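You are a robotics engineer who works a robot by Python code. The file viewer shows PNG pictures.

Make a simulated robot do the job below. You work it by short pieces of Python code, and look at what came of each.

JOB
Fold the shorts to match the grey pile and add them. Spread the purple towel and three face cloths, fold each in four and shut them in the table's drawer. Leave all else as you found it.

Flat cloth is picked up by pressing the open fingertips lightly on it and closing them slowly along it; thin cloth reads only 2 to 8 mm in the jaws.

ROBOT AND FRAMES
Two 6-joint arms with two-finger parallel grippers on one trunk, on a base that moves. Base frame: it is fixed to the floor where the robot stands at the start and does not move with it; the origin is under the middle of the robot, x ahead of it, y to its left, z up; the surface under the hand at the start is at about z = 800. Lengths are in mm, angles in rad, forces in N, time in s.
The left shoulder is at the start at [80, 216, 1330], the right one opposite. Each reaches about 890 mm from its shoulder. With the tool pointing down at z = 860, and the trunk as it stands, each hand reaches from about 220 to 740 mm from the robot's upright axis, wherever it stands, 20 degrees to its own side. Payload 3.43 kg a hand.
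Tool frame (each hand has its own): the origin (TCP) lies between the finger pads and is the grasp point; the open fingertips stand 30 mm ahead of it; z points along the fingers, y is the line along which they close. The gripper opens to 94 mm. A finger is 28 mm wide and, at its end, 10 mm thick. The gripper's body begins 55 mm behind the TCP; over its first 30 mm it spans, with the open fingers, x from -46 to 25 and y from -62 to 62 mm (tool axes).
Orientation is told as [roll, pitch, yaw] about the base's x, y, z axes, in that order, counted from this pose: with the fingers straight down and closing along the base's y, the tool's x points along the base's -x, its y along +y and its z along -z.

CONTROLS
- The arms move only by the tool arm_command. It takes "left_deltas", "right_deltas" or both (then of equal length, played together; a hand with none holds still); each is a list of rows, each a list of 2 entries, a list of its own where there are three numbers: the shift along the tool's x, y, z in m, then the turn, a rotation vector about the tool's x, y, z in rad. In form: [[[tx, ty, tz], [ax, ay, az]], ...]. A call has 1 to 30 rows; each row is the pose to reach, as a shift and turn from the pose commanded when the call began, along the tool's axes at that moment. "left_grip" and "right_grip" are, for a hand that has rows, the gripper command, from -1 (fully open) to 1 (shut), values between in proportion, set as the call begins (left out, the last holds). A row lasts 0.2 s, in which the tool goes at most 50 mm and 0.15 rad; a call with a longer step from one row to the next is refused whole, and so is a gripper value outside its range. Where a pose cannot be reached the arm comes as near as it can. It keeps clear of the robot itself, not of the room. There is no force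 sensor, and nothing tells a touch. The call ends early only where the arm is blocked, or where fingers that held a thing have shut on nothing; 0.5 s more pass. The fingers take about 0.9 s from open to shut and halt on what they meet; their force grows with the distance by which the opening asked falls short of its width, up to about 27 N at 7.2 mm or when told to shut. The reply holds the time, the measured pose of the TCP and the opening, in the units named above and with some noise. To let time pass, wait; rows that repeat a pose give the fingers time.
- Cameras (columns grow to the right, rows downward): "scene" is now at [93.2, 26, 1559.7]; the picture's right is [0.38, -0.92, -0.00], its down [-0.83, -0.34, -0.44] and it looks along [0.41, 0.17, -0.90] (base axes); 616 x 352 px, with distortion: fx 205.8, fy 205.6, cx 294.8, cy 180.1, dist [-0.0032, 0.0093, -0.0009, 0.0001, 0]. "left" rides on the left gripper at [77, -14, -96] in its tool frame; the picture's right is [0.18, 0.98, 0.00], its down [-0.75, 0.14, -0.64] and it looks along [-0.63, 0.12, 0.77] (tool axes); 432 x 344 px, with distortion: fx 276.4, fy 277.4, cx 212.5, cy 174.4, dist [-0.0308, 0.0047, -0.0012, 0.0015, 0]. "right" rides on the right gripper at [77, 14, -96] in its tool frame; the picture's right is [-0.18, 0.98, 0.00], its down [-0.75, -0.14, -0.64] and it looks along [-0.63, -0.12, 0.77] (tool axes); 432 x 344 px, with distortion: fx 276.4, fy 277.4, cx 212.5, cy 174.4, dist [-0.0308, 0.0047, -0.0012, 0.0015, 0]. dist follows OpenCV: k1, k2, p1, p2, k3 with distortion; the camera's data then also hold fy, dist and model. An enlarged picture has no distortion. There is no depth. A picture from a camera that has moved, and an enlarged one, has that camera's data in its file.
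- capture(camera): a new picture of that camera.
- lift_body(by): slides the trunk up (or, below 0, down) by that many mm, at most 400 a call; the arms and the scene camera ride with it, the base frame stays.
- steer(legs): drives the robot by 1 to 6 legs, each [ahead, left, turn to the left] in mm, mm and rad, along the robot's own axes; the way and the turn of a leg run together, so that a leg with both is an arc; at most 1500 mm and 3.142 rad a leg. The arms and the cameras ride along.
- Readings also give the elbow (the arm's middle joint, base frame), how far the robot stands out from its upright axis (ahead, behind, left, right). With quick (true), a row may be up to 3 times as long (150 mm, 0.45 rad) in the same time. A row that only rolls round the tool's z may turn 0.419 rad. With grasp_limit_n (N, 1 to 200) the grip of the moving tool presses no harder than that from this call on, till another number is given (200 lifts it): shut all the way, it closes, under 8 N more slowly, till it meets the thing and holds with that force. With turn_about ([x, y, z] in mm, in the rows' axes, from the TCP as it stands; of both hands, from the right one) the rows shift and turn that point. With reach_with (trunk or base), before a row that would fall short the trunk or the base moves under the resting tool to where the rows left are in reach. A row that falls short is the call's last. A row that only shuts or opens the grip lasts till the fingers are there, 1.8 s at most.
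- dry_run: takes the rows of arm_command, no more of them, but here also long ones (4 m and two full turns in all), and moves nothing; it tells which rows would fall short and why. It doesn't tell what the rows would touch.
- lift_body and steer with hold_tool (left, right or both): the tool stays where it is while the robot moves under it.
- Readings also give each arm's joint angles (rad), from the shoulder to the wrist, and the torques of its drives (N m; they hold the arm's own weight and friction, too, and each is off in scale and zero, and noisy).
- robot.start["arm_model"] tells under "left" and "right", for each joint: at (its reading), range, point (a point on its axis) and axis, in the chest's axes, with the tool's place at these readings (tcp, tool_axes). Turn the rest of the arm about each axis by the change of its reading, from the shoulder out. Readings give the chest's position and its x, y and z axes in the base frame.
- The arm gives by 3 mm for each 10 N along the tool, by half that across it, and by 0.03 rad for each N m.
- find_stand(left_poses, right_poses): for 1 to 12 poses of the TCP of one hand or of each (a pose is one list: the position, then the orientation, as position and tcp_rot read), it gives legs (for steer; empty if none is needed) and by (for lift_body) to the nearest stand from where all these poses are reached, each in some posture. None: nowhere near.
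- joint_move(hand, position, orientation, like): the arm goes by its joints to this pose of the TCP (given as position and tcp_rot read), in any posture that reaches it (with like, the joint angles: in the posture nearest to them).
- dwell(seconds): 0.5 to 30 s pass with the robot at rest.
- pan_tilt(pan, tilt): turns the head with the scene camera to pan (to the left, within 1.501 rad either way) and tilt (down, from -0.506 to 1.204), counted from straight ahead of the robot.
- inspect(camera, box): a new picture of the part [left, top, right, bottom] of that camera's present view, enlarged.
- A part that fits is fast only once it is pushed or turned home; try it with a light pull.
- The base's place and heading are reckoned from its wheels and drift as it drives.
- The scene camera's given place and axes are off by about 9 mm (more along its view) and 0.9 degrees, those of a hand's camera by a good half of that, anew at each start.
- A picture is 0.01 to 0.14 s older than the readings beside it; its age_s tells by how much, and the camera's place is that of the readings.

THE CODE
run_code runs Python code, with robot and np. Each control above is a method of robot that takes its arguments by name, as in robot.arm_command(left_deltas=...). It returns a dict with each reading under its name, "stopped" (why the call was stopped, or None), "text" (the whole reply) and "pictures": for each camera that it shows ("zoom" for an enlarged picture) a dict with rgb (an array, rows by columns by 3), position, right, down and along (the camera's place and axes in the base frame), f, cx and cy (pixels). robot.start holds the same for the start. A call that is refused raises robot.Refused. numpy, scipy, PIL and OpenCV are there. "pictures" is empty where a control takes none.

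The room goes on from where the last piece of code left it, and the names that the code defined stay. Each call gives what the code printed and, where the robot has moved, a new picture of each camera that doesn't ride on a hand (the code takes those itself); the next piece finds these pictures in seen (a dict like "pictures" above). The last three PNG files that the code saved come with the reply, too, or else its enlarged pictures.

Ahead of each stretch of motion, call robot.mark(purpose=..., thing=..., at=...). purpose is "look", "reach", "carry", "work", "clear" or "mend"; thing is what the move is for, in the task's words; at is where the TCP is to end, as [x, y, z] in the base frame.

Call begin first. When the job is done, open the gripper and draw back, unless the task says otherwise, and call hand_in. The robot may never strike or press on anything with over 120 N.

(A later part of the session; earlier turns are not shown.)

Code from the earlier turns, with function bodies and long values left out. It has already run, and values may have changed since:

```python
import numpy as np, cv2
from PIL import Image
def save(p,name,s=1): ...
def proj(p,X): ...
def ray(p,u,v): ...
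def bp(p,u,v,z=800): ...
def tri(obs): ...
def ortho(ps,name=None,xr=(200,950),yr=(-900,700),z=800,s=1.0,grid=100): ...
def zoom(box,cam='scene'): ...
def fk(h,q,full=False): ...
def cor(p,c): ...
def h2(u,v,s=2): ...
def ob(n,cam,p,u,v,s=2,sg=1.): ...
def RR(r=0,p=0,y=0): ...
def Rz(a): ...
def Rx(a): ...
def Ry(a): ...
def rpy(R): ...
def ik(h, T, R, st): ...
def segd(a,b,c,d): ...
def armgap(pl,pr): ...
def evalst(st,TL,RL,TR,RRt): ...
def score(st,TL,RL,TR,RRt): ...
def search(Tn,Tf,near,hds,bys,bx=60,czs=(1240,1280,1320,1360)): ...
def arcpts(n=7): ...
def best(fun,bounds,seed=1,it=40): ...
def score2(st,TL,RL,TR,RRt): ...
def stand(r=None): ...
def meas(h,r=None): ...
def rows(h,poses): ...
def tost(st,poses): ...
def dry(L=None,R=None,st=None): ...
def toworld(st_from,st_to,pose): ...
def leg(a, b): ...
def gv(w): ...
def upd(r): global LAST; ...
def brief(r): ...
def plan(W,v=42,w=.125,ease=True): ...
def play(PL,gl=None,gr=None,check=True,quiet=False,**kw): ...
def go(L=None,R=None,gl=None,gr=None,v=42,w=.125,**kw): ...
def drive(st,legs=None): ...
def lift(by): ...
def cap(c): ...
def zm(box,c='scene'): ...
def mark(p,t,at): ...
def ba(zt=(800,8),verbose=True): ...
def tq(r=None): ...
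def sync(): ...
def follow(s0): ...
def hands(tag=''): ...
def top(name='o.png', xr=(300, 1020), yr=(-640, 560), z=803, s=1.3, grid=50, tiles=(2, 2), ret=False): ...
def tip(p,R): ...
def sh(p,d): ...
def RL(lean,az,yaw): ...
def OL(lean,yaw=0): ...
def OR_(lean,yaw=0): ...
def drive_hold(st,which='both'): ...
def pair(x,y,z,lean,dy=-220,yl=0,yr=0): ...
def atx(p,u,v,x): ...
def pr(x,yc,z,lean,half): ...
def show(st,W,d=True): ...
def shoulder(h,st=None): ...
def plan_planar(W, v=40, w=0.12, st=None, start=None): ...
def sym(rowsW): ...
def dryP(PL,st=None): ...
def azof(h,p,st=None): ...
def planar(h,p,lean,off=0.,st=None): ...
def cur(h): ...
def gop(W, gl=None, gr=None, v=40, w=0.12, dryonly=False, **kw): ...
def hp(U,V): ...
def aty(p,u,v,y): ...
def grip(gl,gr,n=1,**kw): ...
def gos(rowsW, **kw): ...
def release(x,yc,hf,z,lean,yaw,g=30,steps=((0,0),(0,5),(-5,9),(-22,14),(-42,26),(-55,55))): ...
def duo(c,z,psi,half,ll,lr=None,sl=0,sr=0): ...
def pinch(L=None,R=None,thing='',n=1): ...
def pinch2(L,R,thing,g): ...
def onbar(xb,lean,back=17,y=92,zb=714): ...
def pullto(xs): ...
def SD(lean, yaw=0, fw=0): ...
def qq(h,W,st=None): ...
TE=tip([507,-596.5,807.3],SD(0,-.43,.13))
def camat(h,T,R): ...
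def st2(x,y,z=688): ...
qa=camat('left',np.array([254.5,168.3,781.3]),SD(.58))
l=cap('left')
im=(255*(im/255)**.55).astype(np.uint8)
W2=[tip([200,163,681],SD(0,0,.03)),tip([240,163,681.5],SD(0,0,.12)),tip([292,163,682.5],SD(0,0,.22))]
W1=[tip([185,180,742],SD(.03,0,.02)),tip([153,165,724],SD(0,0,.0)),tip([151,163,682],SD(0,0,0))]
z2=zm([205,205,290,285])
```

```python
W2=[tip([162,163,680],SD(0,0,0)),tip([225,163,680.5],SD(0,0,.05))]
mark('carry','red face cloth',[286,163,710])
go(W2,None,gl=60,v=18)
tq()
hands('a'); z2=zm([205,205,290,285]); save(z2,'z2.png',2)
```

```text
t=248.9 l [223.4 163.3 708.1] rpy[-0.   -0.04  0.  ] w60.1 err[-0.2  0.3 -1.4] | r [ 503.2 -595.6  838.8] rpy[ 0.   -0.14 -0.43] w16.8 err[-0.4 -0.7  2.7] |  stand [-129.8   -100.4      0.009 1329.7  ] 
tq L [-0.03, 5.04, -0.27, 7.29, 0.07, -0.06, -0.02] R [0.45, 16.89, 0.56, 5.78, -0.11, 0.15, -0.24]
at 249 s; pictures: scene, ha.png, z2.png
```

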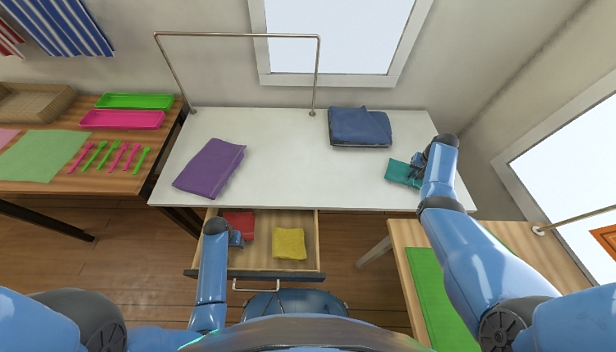

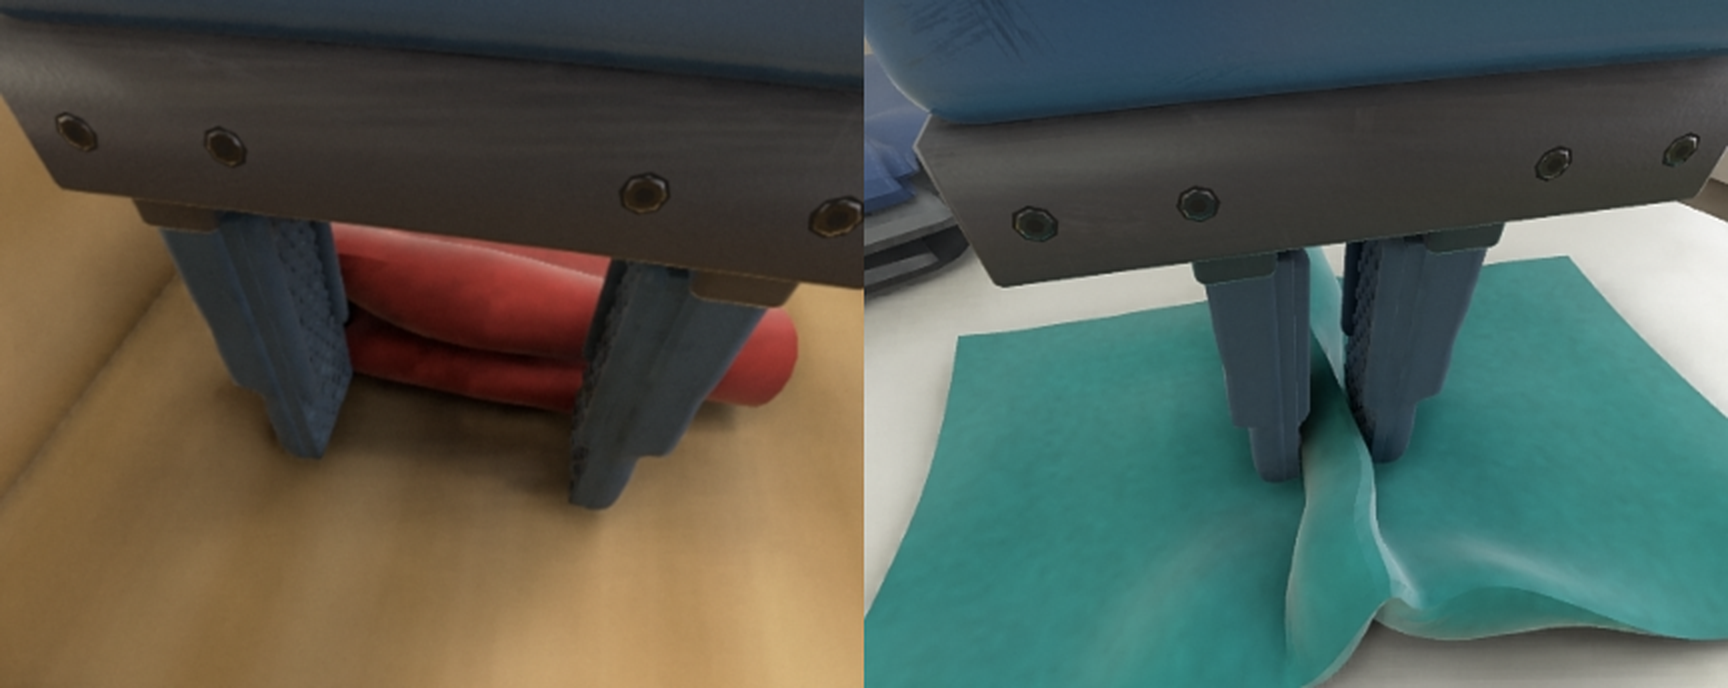

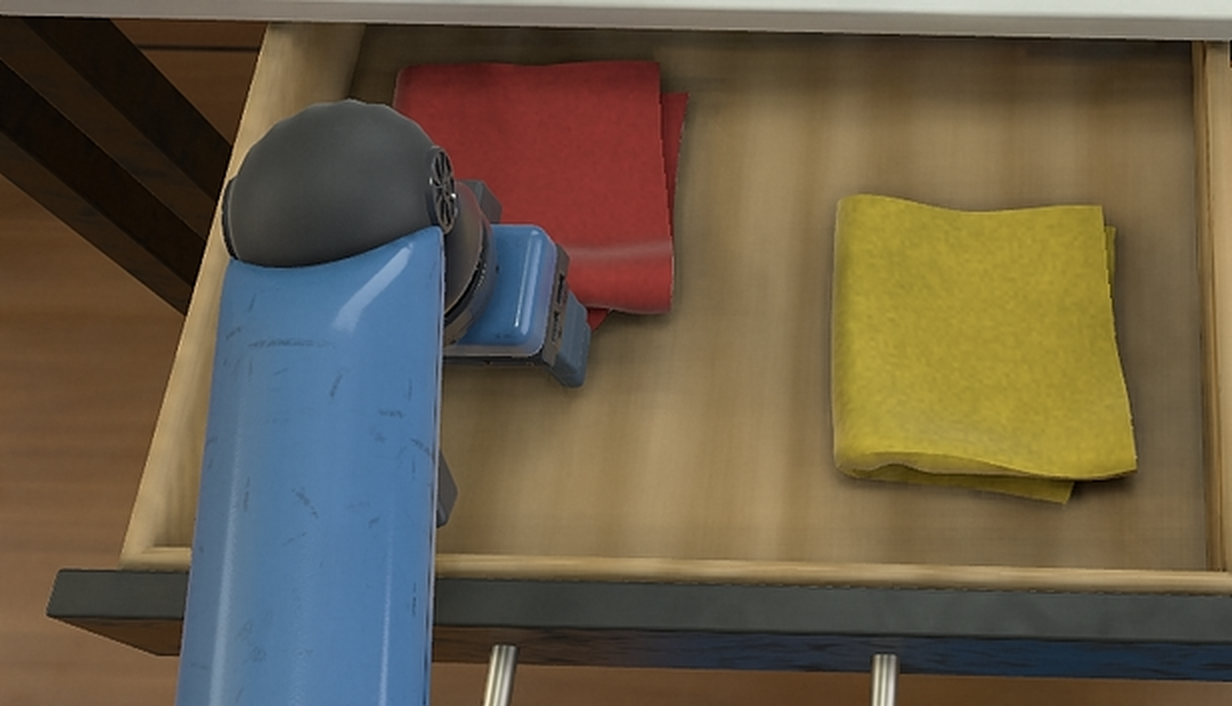

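```python
W3=[tip([265,163,682],SD(0,0,.17)),tip([305,163,684],SD(0,0,.3))]
W4=[tip([285,158,690],SD(0,0,.24)),tip([200,60,725],SD(0,0,.08)),tip([152,-45,730],SD(0,0,.0)),tip([148,-60,712],SD(0,0,0)),tip([148,-62,681],SD(0,0,0))]
W5=[tip([160,-62,680],SD(0,0,0)),tip([225,-62,680.5],SD(0,0,.05)),tip([265,-62,682],SD(0,0,.17)),tip([300,-62,684],SD(0,0,.29))]
qq('left',W4+W5); print(dry(W3+W4+W5)[:400])
go(W3,None,gl=60,v=20)
hands('a')
```

```text
[285. 158. 690.] (array([ 0.14, -0.19,  0.  ,  1.72,  0.04, -1.29, -0.15]), np.float64(0.71), array([-83., 111., 967.]), array([229., 158., 917.]))
   [200.  60. 725.] (array([-0.24, -0.32,  0.  ,  1.96, -0.02, -1.56,  0.23]), np.float64(0.45), array([-129.,  134.,  974.]), array([181.,  60., 958.]))
   [152. -45. 730.] (array([-0.68, -0.27,  0.  ,  1.93,  0.  , -1.67,  0.67]), np.float64(0.34), array([-99., 153., 970.]), array([152., -45., 964.]))
   [148. -60. 712.] (array([-0.73, -0.25,  0.  ,  1.86,  0.  , -1.61,  0.72]), np.float64(0.39), array([-91., 151., 969.]), array([148., -60., 946.]))
   [148. -62. 681.] (array([-0.74, -0.23,  0.  ,  1.75,  0.  , -1.52,  0.73]), np.float64(0.49), array([-88., 147., 969.]), array([148., -62., 915.]))
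   [160. -62. 680.] (array([-0.71, -0.21,  0.  ,  1.73,  0.  , -1.52,  0.7 ]), np.float64(0.49), array([-81., 141., 968.]), array([160., -62., 914.]))
   [225. -62. 680.] (array([-0.6 , -0.09,  0.  ,  1.62, -0.03, -1.48,  0.59]), np.float64(0.52), array([-49., 114., 966.]), array([213., -62., 914.]))
   [265. -62. 682.] (array([-0.58, -0.06,  0.  ,  1.58, -0.09, -1.38,  0.58]), np.float64(0.63), array([-40., 108., 966.]), array([225., -62., 913.]))
   [300. -62. 684.] (array([-0.57, -0.04,  0.  ,  1.55, -0.16, -1.26,  0.59]), np.float64(0.75), array([-34., 104., 966.]), array([233., -62., 908.]))
every row is in reach
t=250.3 l [297.  163.2 711.2] rpy[-0.  -0.3  0. ] w60.1 err[ 0.6  0.2 -0.5] | r [ 503.2 -595.6  838.7] rpy[ 0.   -0.14 -0.43] w16.8 err[-0.4 -0.7  2.6] |  stand [-129.8   -100.5      0.009 1329.7  ]
at 250 s; pictures: scene, ha.png
```

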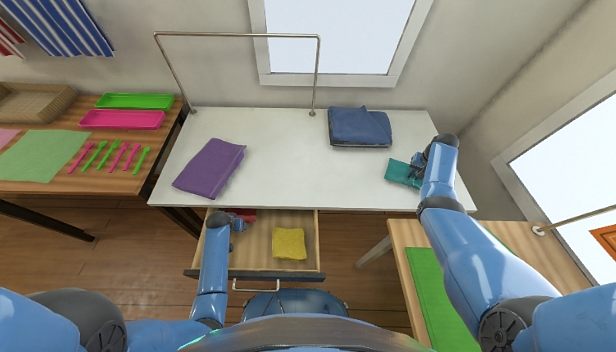

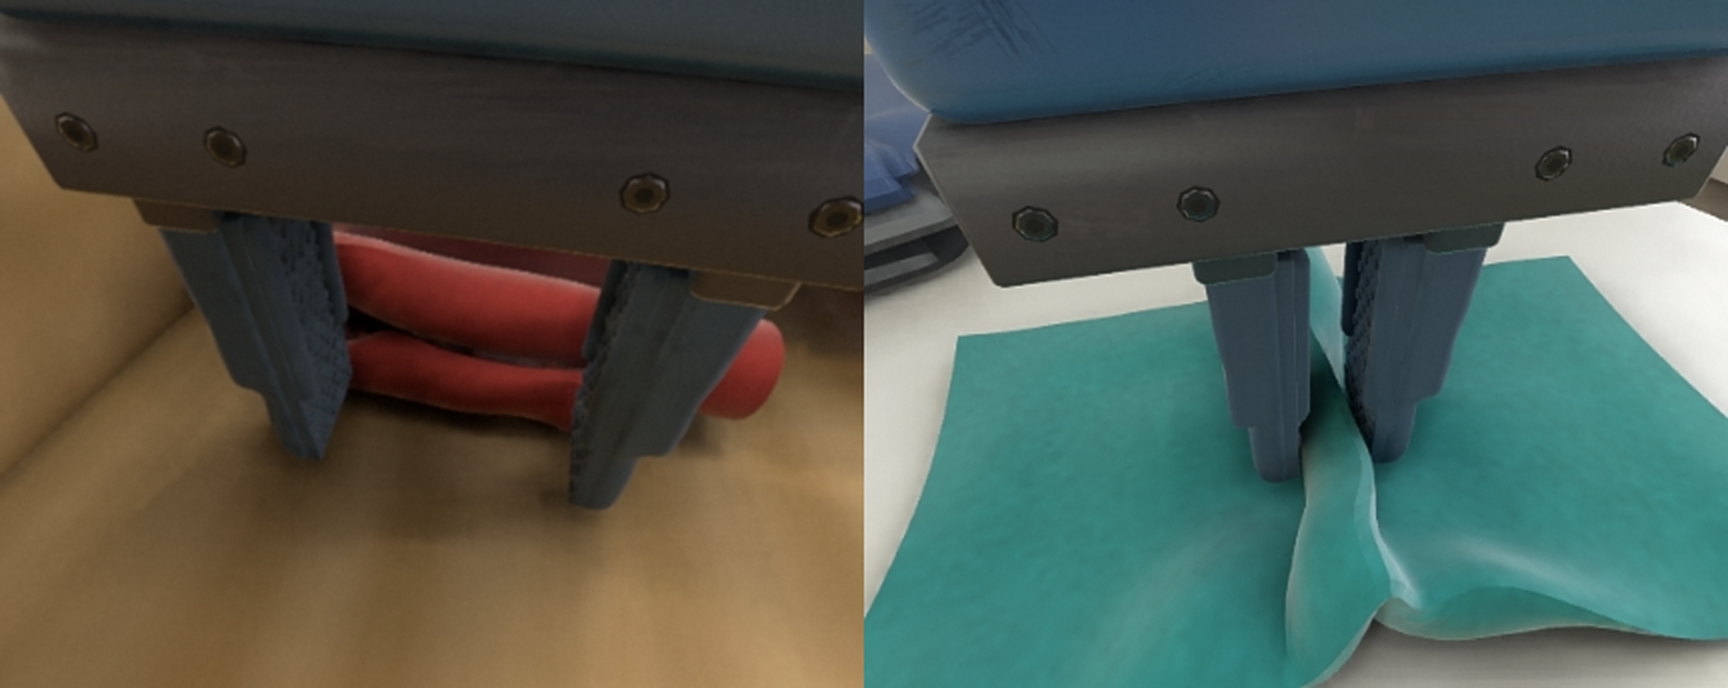

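```python
W4=[tip([283,158,688],SD(0,0,.23)),tip([195,85,712],SD(0,0,.06)),tip([151,10,726],SD(0,0,.0)),tip([148,-52,712],SD(0,0,0)),tip([148,-62,681],SD(0,0,0))]
mark('reach','yellow face cloth',W4[-1][0])
go(W4,None,gl=60,v=36)
tq()
z2=zm([205,205,330,285]); save(z2,'z2.png',2)
```

```text
t=252.6 l [147.6 -62.5 709.9] rpy[0. 0. 0.] w60.1 err[-0.4 -0.5 -0.1] | r [ 503.2 -595.6  838.8] rpy[ 0.   -0.14 -0.43] w16.8 err[-0.4 -0.7  2.7] |  stand [-130.    -100.4      0.009 1329.7  ] 
tq L [0.34, 4.15, -0.16, 7.54, 0.14, -0.09, -0.03] R [0.52, 17.66, 0.21, 5.31, -0.05, 0.21, -0.12]
at 253 s; pictures: scene, z2.png
```

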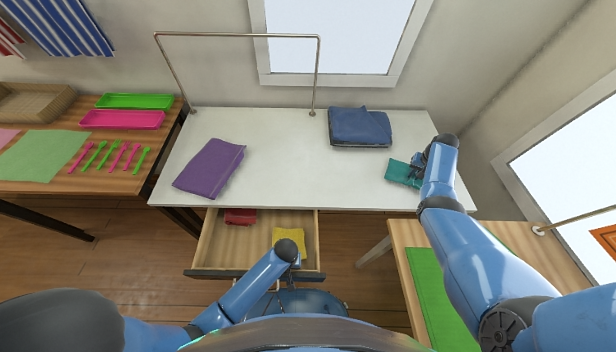

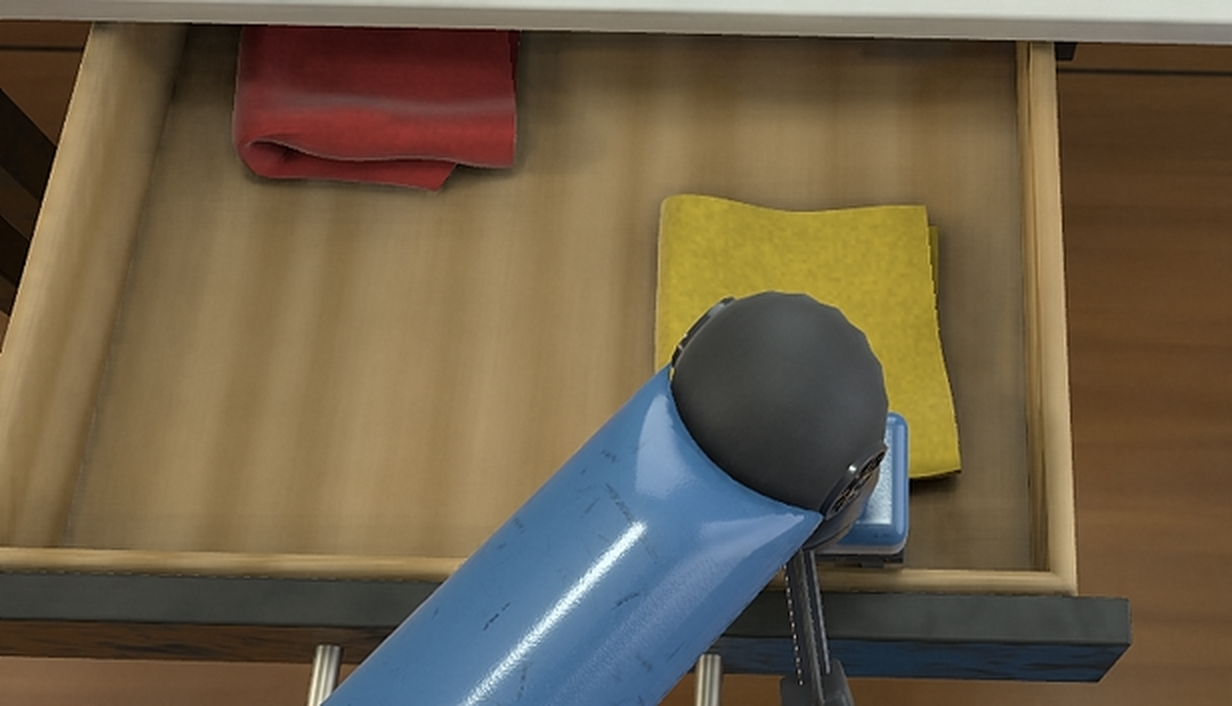

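```python
mark('carry','yellow face cloth',W5[-1][0])
go(W5,None,gl=60,v=22)
hands('a')
mark('work','teal face cloth',[480,-570,958])
grip(None,0,n=1,grasp_limit_n=200)
WL=[tip([278,-55,692],SD(0,0,.24)),tip([250,60,770],Rz(0)@Ry(-.2)@RR(0,0,-.25)),tip([285,270,865],Rz(0.2)@Ry(-.28)@RR(0,0,-.85))]
WR=[sh(TE,[0,0,14]),sh(TE,[-4,3,68]),tip([485,-572,932],SD(0,-.4,.2))]
qq('left',WL); qq('right',WR)
go(WL,WR,gl=60,gr=0,v=42)
hands('b'); z2=zm([205,205,330,285]); save(z2,'z2.png',2); 
```

```text
t=254.6 l [292.  -61.7 712. ] rpy[-0.   -0.28  0.  ] w60.1 err[0.3 0.3 0.2] | r [ 503.2 -595.6  838.8] rpy[ 0.   -0.14 -0.43] w16.8 err[-0.4 -0.7  2.7] |  stand [-129.9   -100.5      0.009 1329.7  ] 
t=256.1 l [291.5 -61.9 712. ] rpy[-0.   -0.28  0.  ] w60.1 err[-0.2  0.1  0.2] | r [ 503.  -596.   839.5] rpy[ 0.   -0.14 -0.43] w9.7 err[-0.6 -1.1  3.4] |  stand [-129.9   -100.6      0.009 1329.6  ] 
   [278. -55. 692.] (array([-0.57, -0.08,  0.  ,  1.62, -0.13, -1.34,  0.57]), np.float64(0.67), array([-46., 112., 965.]), array([222., -55., 919.]))
   [250.  60. 770.] (array([-0.22, -0.26,  0.  ,  2.04, -0.04, -1.58, -0.04]), np.float64(0.42), array([-108.,  128.,  970.]), array([204.,  60., 999.]))
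   [285. 270. 865.] (array([ 0.47, -0.06,  0.  ,  2.15,  0.08, -1.82, -1.1 ]), np.float64(0.19), array([-40., 122., 966.]), array([ 222.,  257., 1090.]))
   [ 507. -596.  821.] (array([ 0.48,  0.75,  0.  ,  0.82,  0.01, -1.44, -0.04]), np.float64(0.57), array([ 196., -440., 1090.]), array([ 479., -584., 1053.]))
   [ 503. -594.  875.] (array([ 0.48,  0.73,  0.  ,  1.04,  0.01, -1.63, -0.04]), np.float64(0.37), array([ 191., -437., 1083.]), array([ 475., -581., 1107.]))
   [ 485. -572.  932.] (array([ 0.46,  0.63,  0.  ,  1.39,  0.01, -1.82, -0.05]), np.float64(0.19), array([ 170., -422., 1058.]), array([ 442., -554., 1161.]))
t=258.8 l [277.4 269.1 892.1] rpy[ 0.2  -0.18 -0.67] w60.1 err[ 0.3  0.7 -0.8] | r [ 478.6 -569.8  960.5] rpy[ 0.  -0.2 -0.4] w9.2 err[-1.1 -0.   0.1] |  stand [-129.3   -100.9      0.009 1329.7  ]
at 260 s; pictures: scene, ha.png, hb.png, z2.png
```

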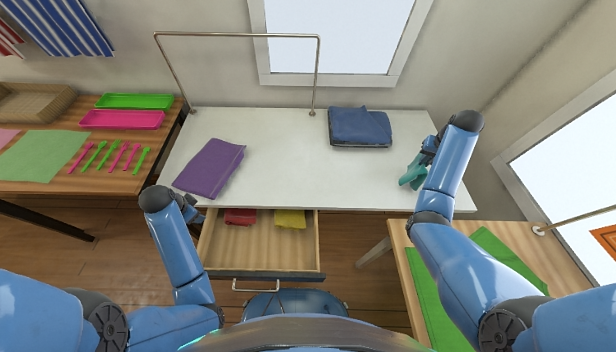

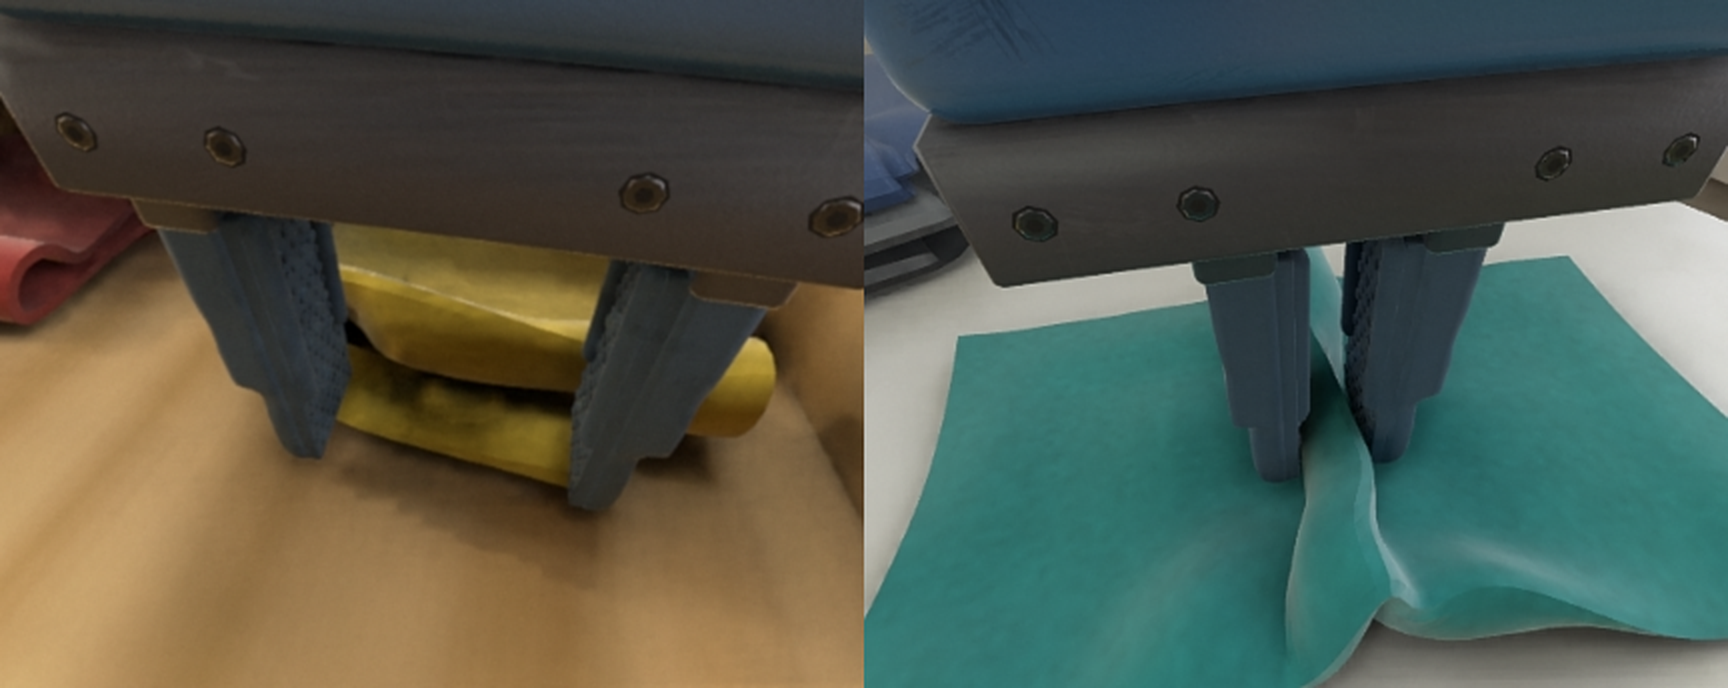

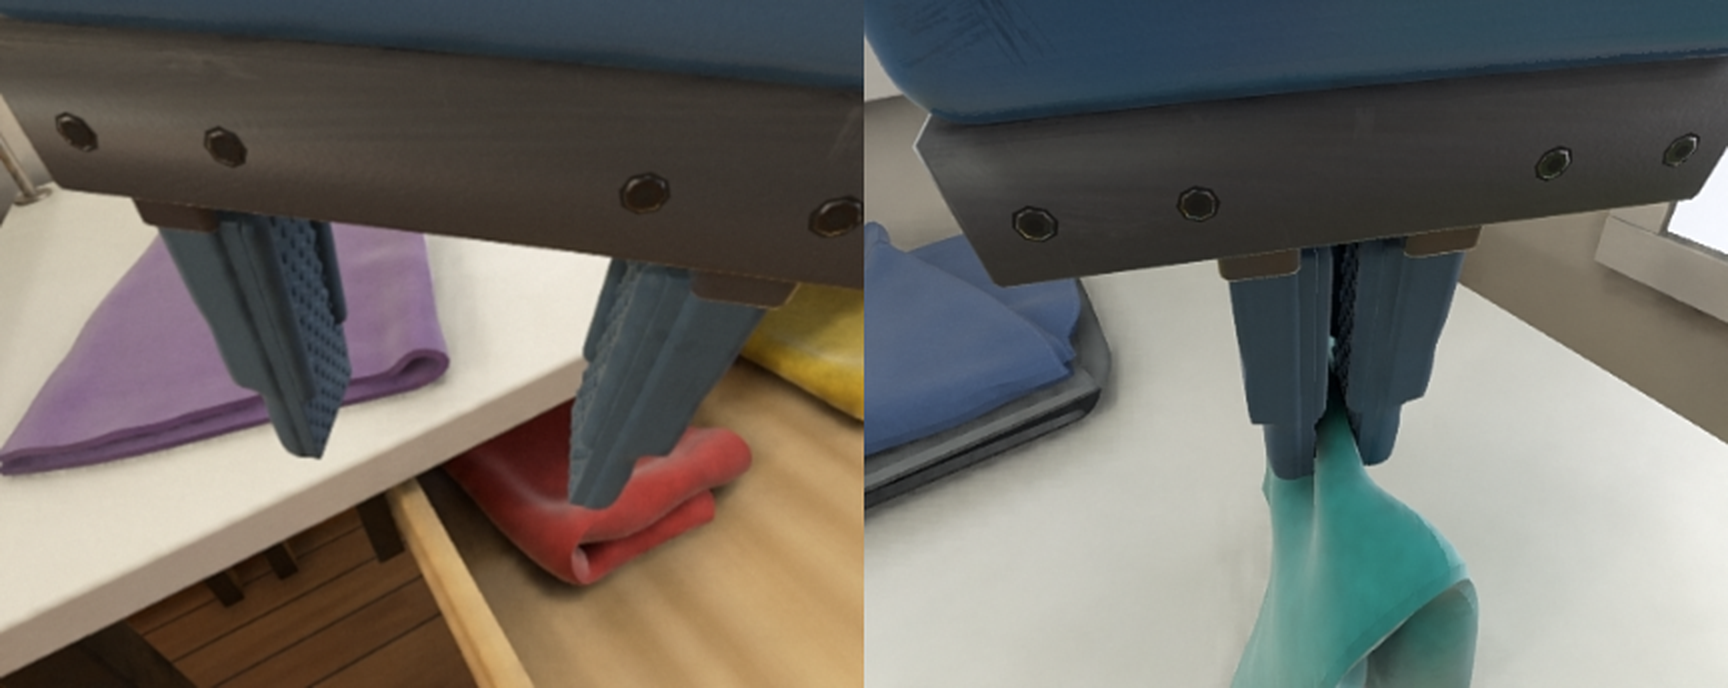

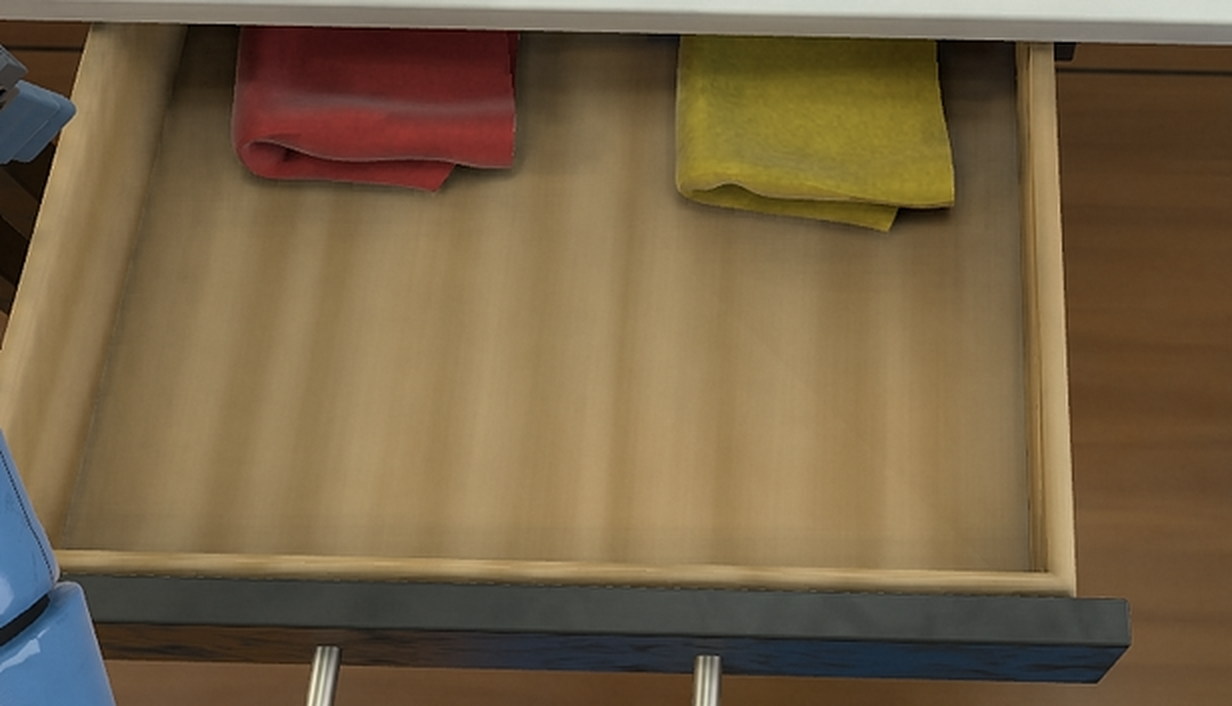

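```python
z=zm([385,135,455,200]); save(z,'z.png',1)
W=[tip([390,-440,925],SD(0,-.25,.3)),tip([255,-290,880],SD(.05,-.05,.32)),tip([222,-205,826],SD(.22,0,.2)),tip([220,-135,776],SD(.4,0,.1)),tip([220,-60,724],SD(.5,0,.03))]
qq('right',W)
mark('carry','teal face cloth',tip([220,-30,698],SD(.58))[0])
go(None,W,gr=0,v=38)
hands('a'); z2=zm([205,205,330,285]); save(z2,'z2.png',2)
```

```text
[ 390. -440.  925.] (array([ 0.29,  0.21,  0.  ,  2.02,  0.01, -1.93, -0.03]), np.float64(0.08), array([  60., -347.,  983.]), array([ 323., -423., 1149.]))
   [ 255. -290.  880.] (array([-0.17, -0.26,  0.  ,  2.37, -0.12, -1.81,  0.17]), np.float64(0.19), array([-105., -326.,  970.]), array([ 182., -275., 1102.]))
   [ 222. -205.  826.] (array([-0.62, -0.19,  0.  ,  2.14, -0.31, -1.9 ,  0.49]), np.float64(0.11), array([ -75., -336.,  967.]), array([ 176., -155., 1050.]))
   [ 220. -135.  776.] (array([-0.83,  0.03,  0.  ,  1.73, -0.37, -1.97,  0.71]), np.float64(0.04), array([ -17., -281.,  968.]), array([197., -44., 990.]))
   [220. -60. 724.] (array([-0.95,  0.29,  0.  ,  1.2 , -0.32, -1.88,  0.91]), np.float64(0.13), array([  32., -204.,  992.]), array([213.,  52., 929.]))
t=264.4 l [277.5 268.5 891.7] rpy[ 0.21 -0.18 -0.67] w60.1 err[ 0.4  0.1 -1.2] | r [219.9 -45.1 749.7] rpy[-0.49 -0.03  0.01] w9.0 err[0.8 1.  0.3] |  stand [-129.5   -101.2      0.009 1329.7  ]
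at 264 s; pictures: scene, z.png, ha.png, z2.png
```

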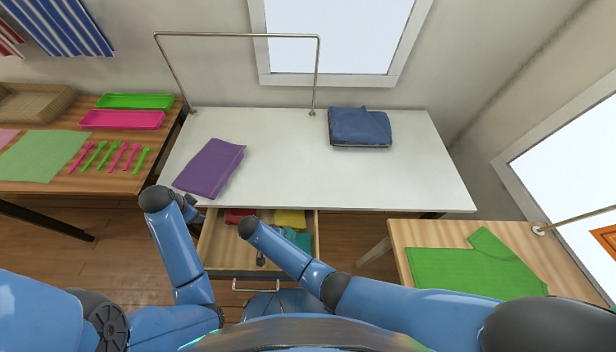

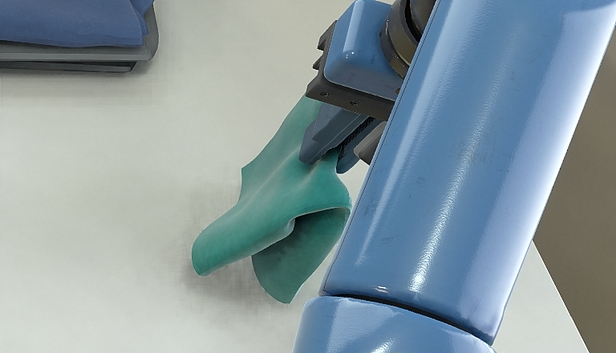

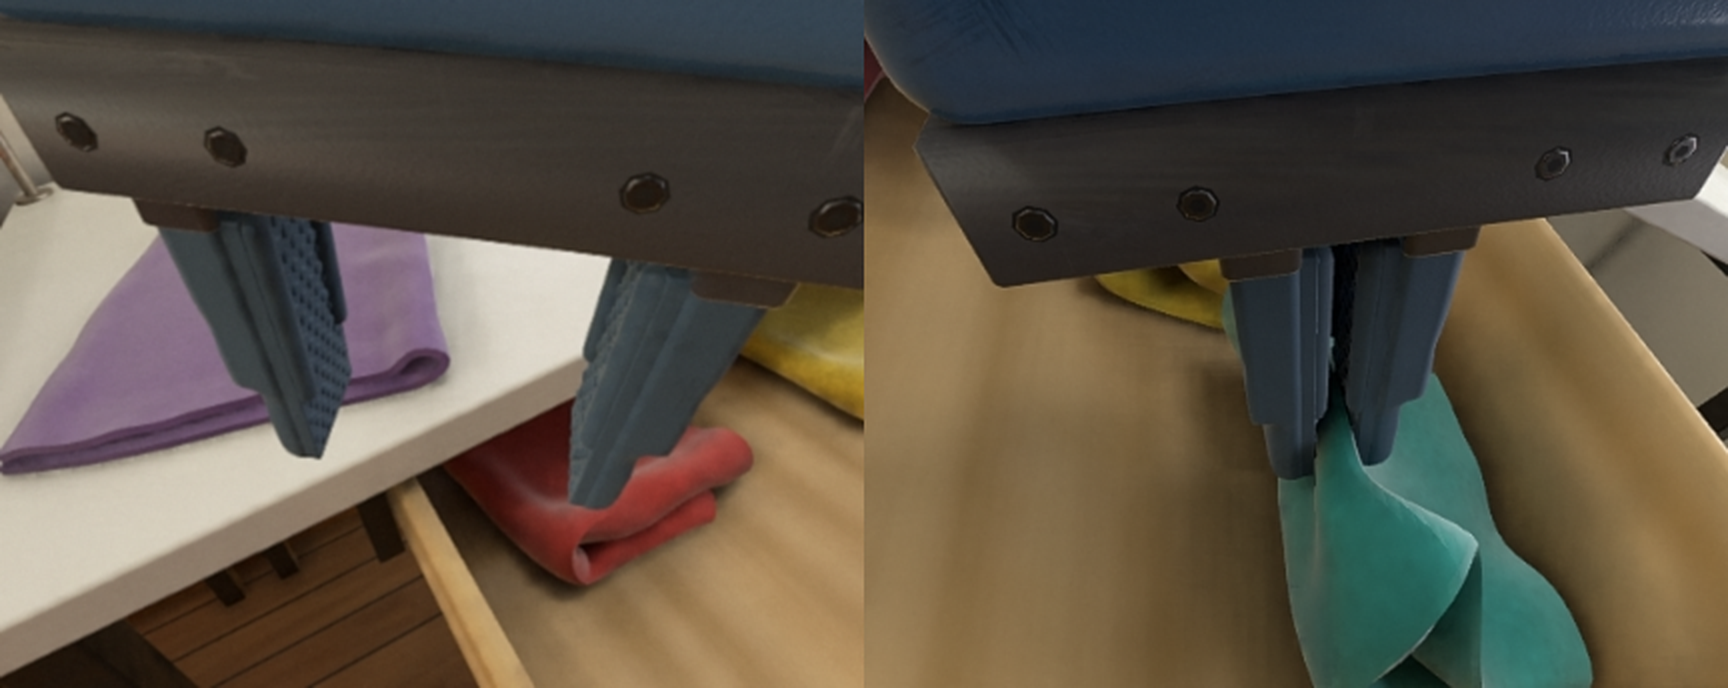

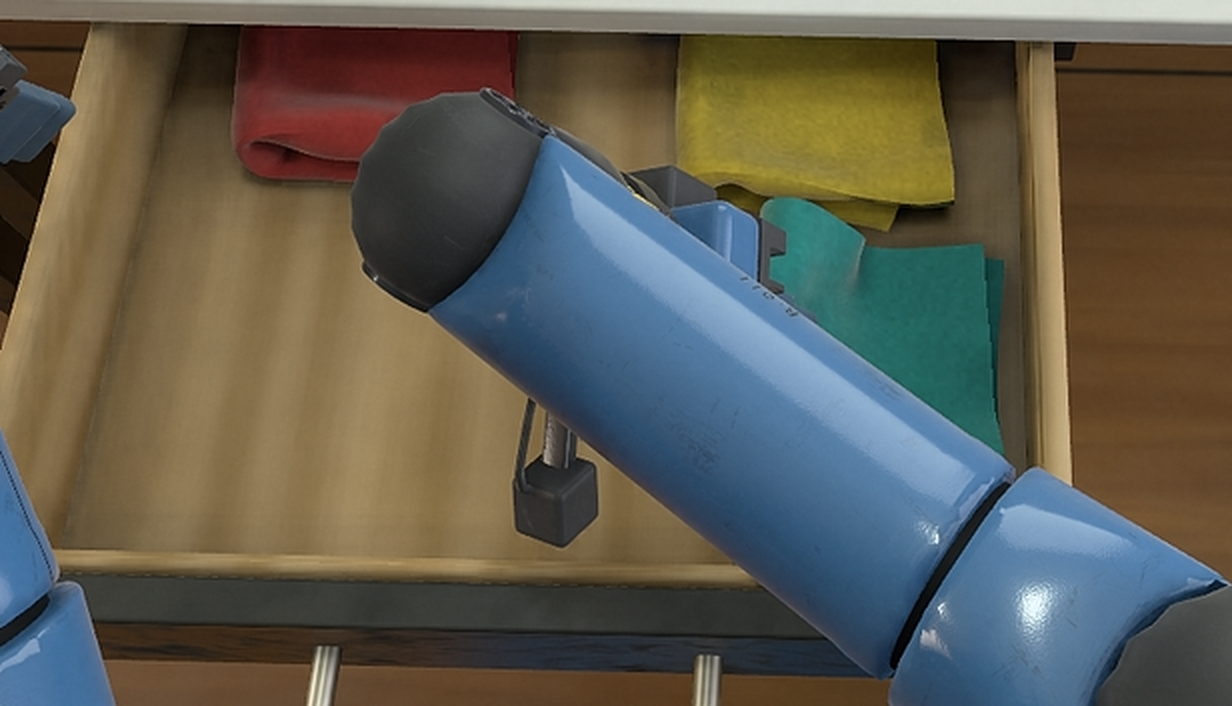

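```python
W=[tip([220,-46,708],SD(.54,0,.02)),tip([220,-35,698],SD(.58,0,0))]
go(None,W,gr=0,v=25)
hands('a')
mark('clear','teal face cloth',[220,20,780])
grip(None,30,n=1)
go(None,[tip([220,-10,712],SD(.55,0,0)),tip([215,0,755],SD(.35,0,.05))],gr=30,v=30)
hands('b'); z2=zm([205,205,330,285]); save(z2,'z2.png',2)
```

```text
t=265.3 l [277.6 268.5 891.8] rpy[ 0.21 -0.18 -0.67] w60.1 err[ 0.5  0.1 -1.1] | r [221.3 -17.8 722.4] rpy[-0.58 -0.    0.  ] w9.0 err[1.3 1.3 0.1] |  stand [-129.5   -101.2      0.009 1329.7  ] 
t=266.1 l [277.7 268.8 891.5] rpy[ 0.21 -0.18 -0.67] w60.1 err[ 0.6  0.4 -1.4] | r [221.4 -18.  722.1] rpy[-0.58  0.    0.  ] w30.0 err[ 1.4  1.1 -0.2] |  stand [-129.3   -100.7      0.009 1329.7  ] 
Traceback (most recent call last):
  File "code123", line 6, in <module>
    go(None,[tip([220,-10,712],SD(.55,0,0)),tip([215,0,755],SD(.35,0,.05))],gr=30,v=30)
    ~~^^^^^^^^^^^^^^^^^^^^^^^^^^^^^^^^^^^^^^^^^^^^^^^^^^^^^^^^^^^^^^^^^^^^^^^^^^^^^^^^^
  File "code14", line 53, in go
    return play(plan(W,v,w),gl,gr,**kw)
  File "code14", line 34, in play
    if 'every row is in reach' not in txt: raise RuntimeError(txt)
                                           ^^^^^^^^^^^^^^^^^^^^^^^
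RuntimeError: right hand would fall short: row 2, 3, 4 (row 2: the arm would meet the robot's body; short by 18.0 mm and 0.052 rad; no clear posture reaches the last pose from here; it does with the base 0.0 mm ahead and 100.0 to the left; it does with the tool turned by [0.0, 0.244, -0.087] rad about the base axes; with reach_with the robot looks for a place from which the rows are in reach)
at 266 s; pictures: scene, ha.png
```

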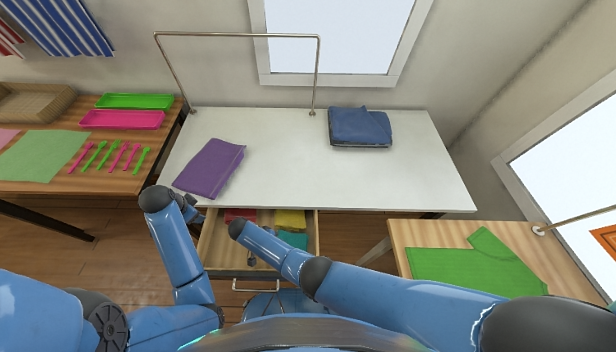

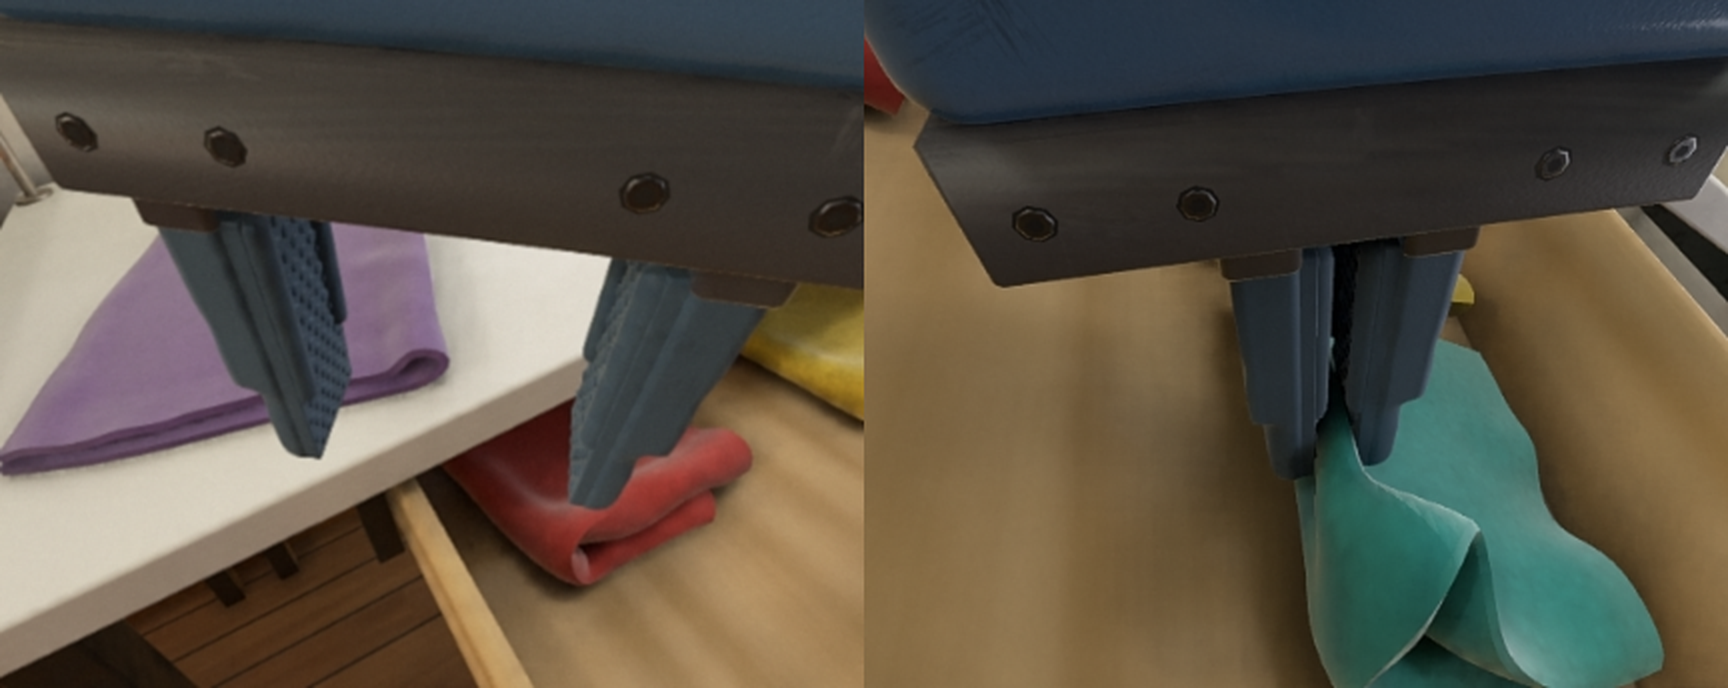

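```python
go(None,[tip([224,-12,713],SD(.42,0,0)),tip([232,-2,755],SD(.15,0,.03))],gr=30,v=30)
hands('b'); z2=zm([205,205,330,285]); save(z2,'z2.png',2)
```

```text
t=267.7 l [277.8 268.9 891.5] rpy[ 0.21 -0.18 -0.67] w60.1 err[ 0.7  0.5 -1.4] | r [231.8   2.9 783.7] rpy[-0.15 -0.03  0.  ] w30.0 err[0.7 0.6 0. ] |  stand [-129.1   -100.6      0.009 1329.7  ]
at 268 s; pictures: scene, hb.png, z2.png
```

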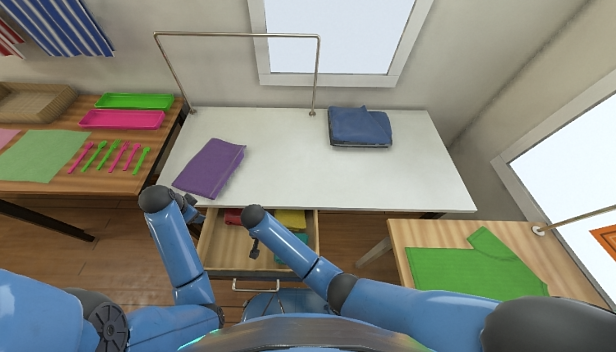

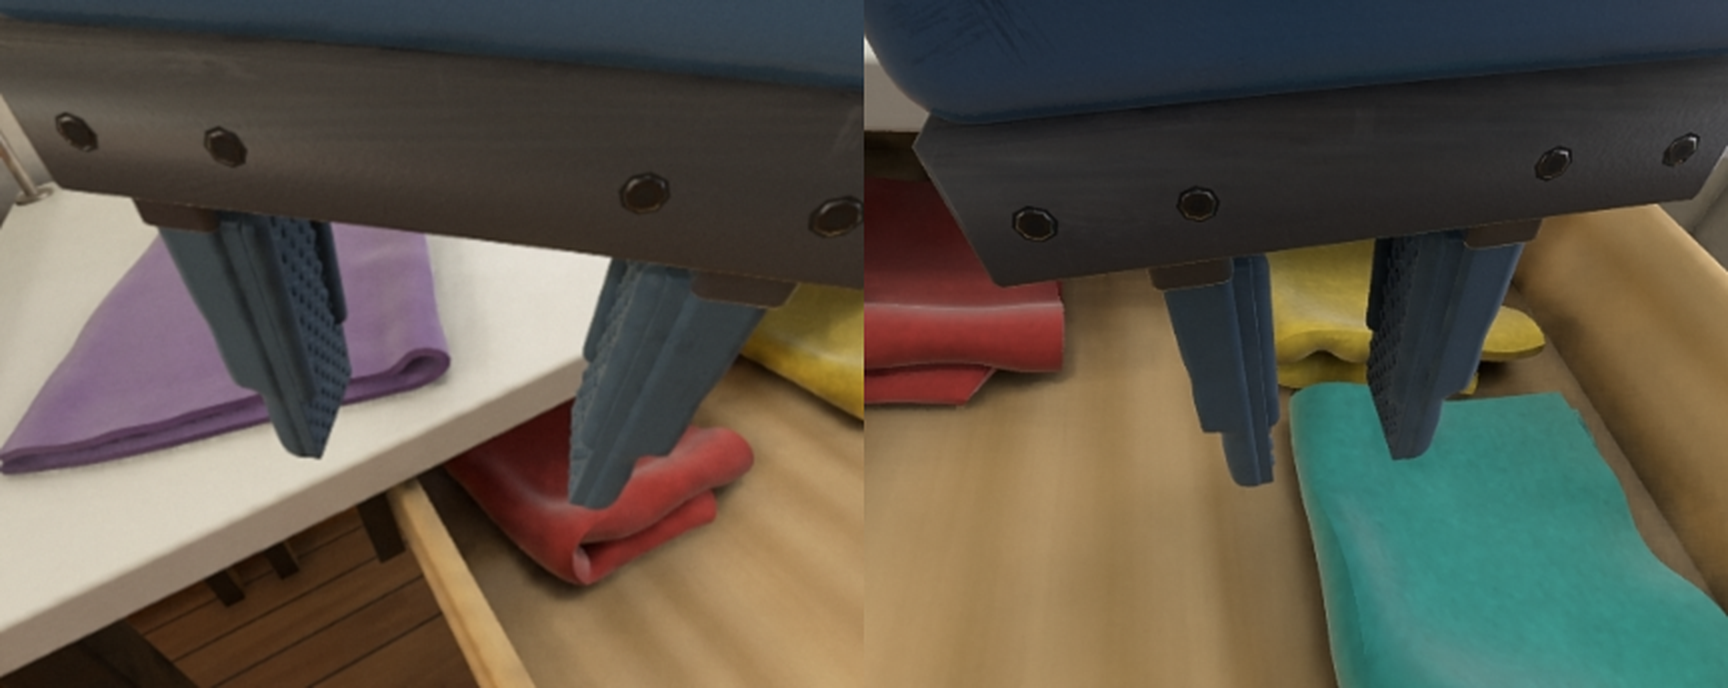

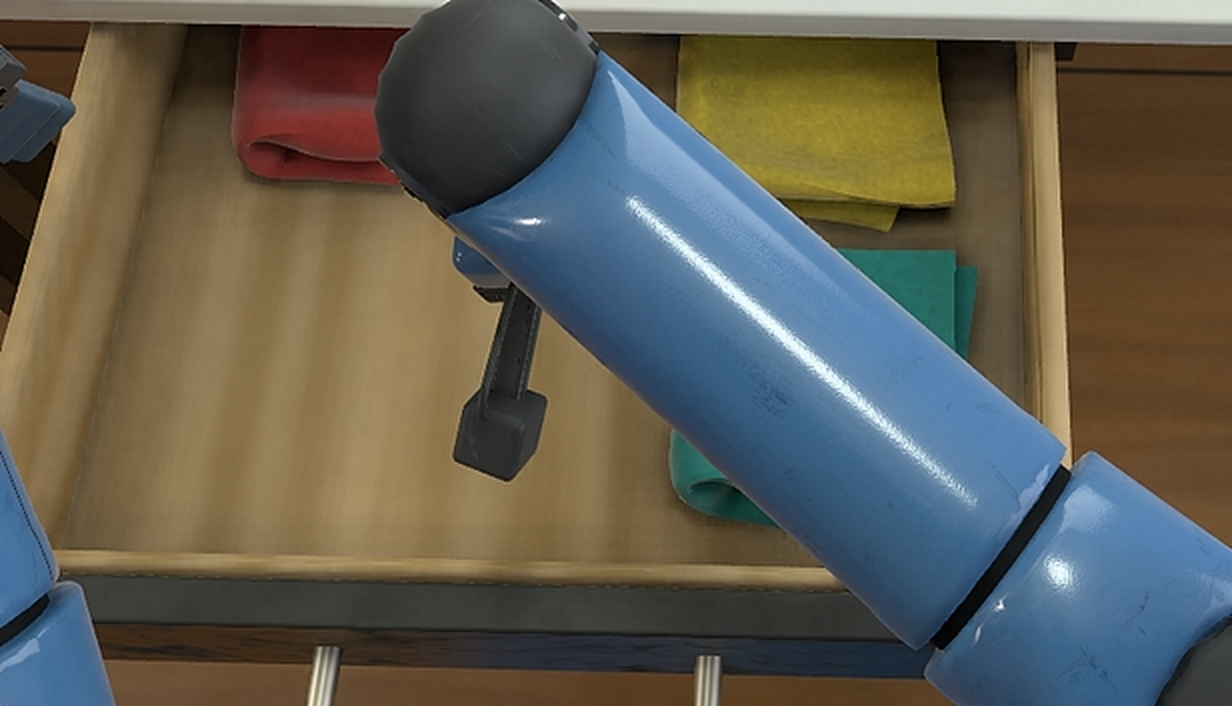

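```python
top('o.png',xr=(320,780),yr=(100,520),z=807,s=2.2,tiles=(1,1))
z=zm([165,128,255,208]); save(z,'z.png',2)
```

```text
at 268 s; pictures: o.png, z.png
```

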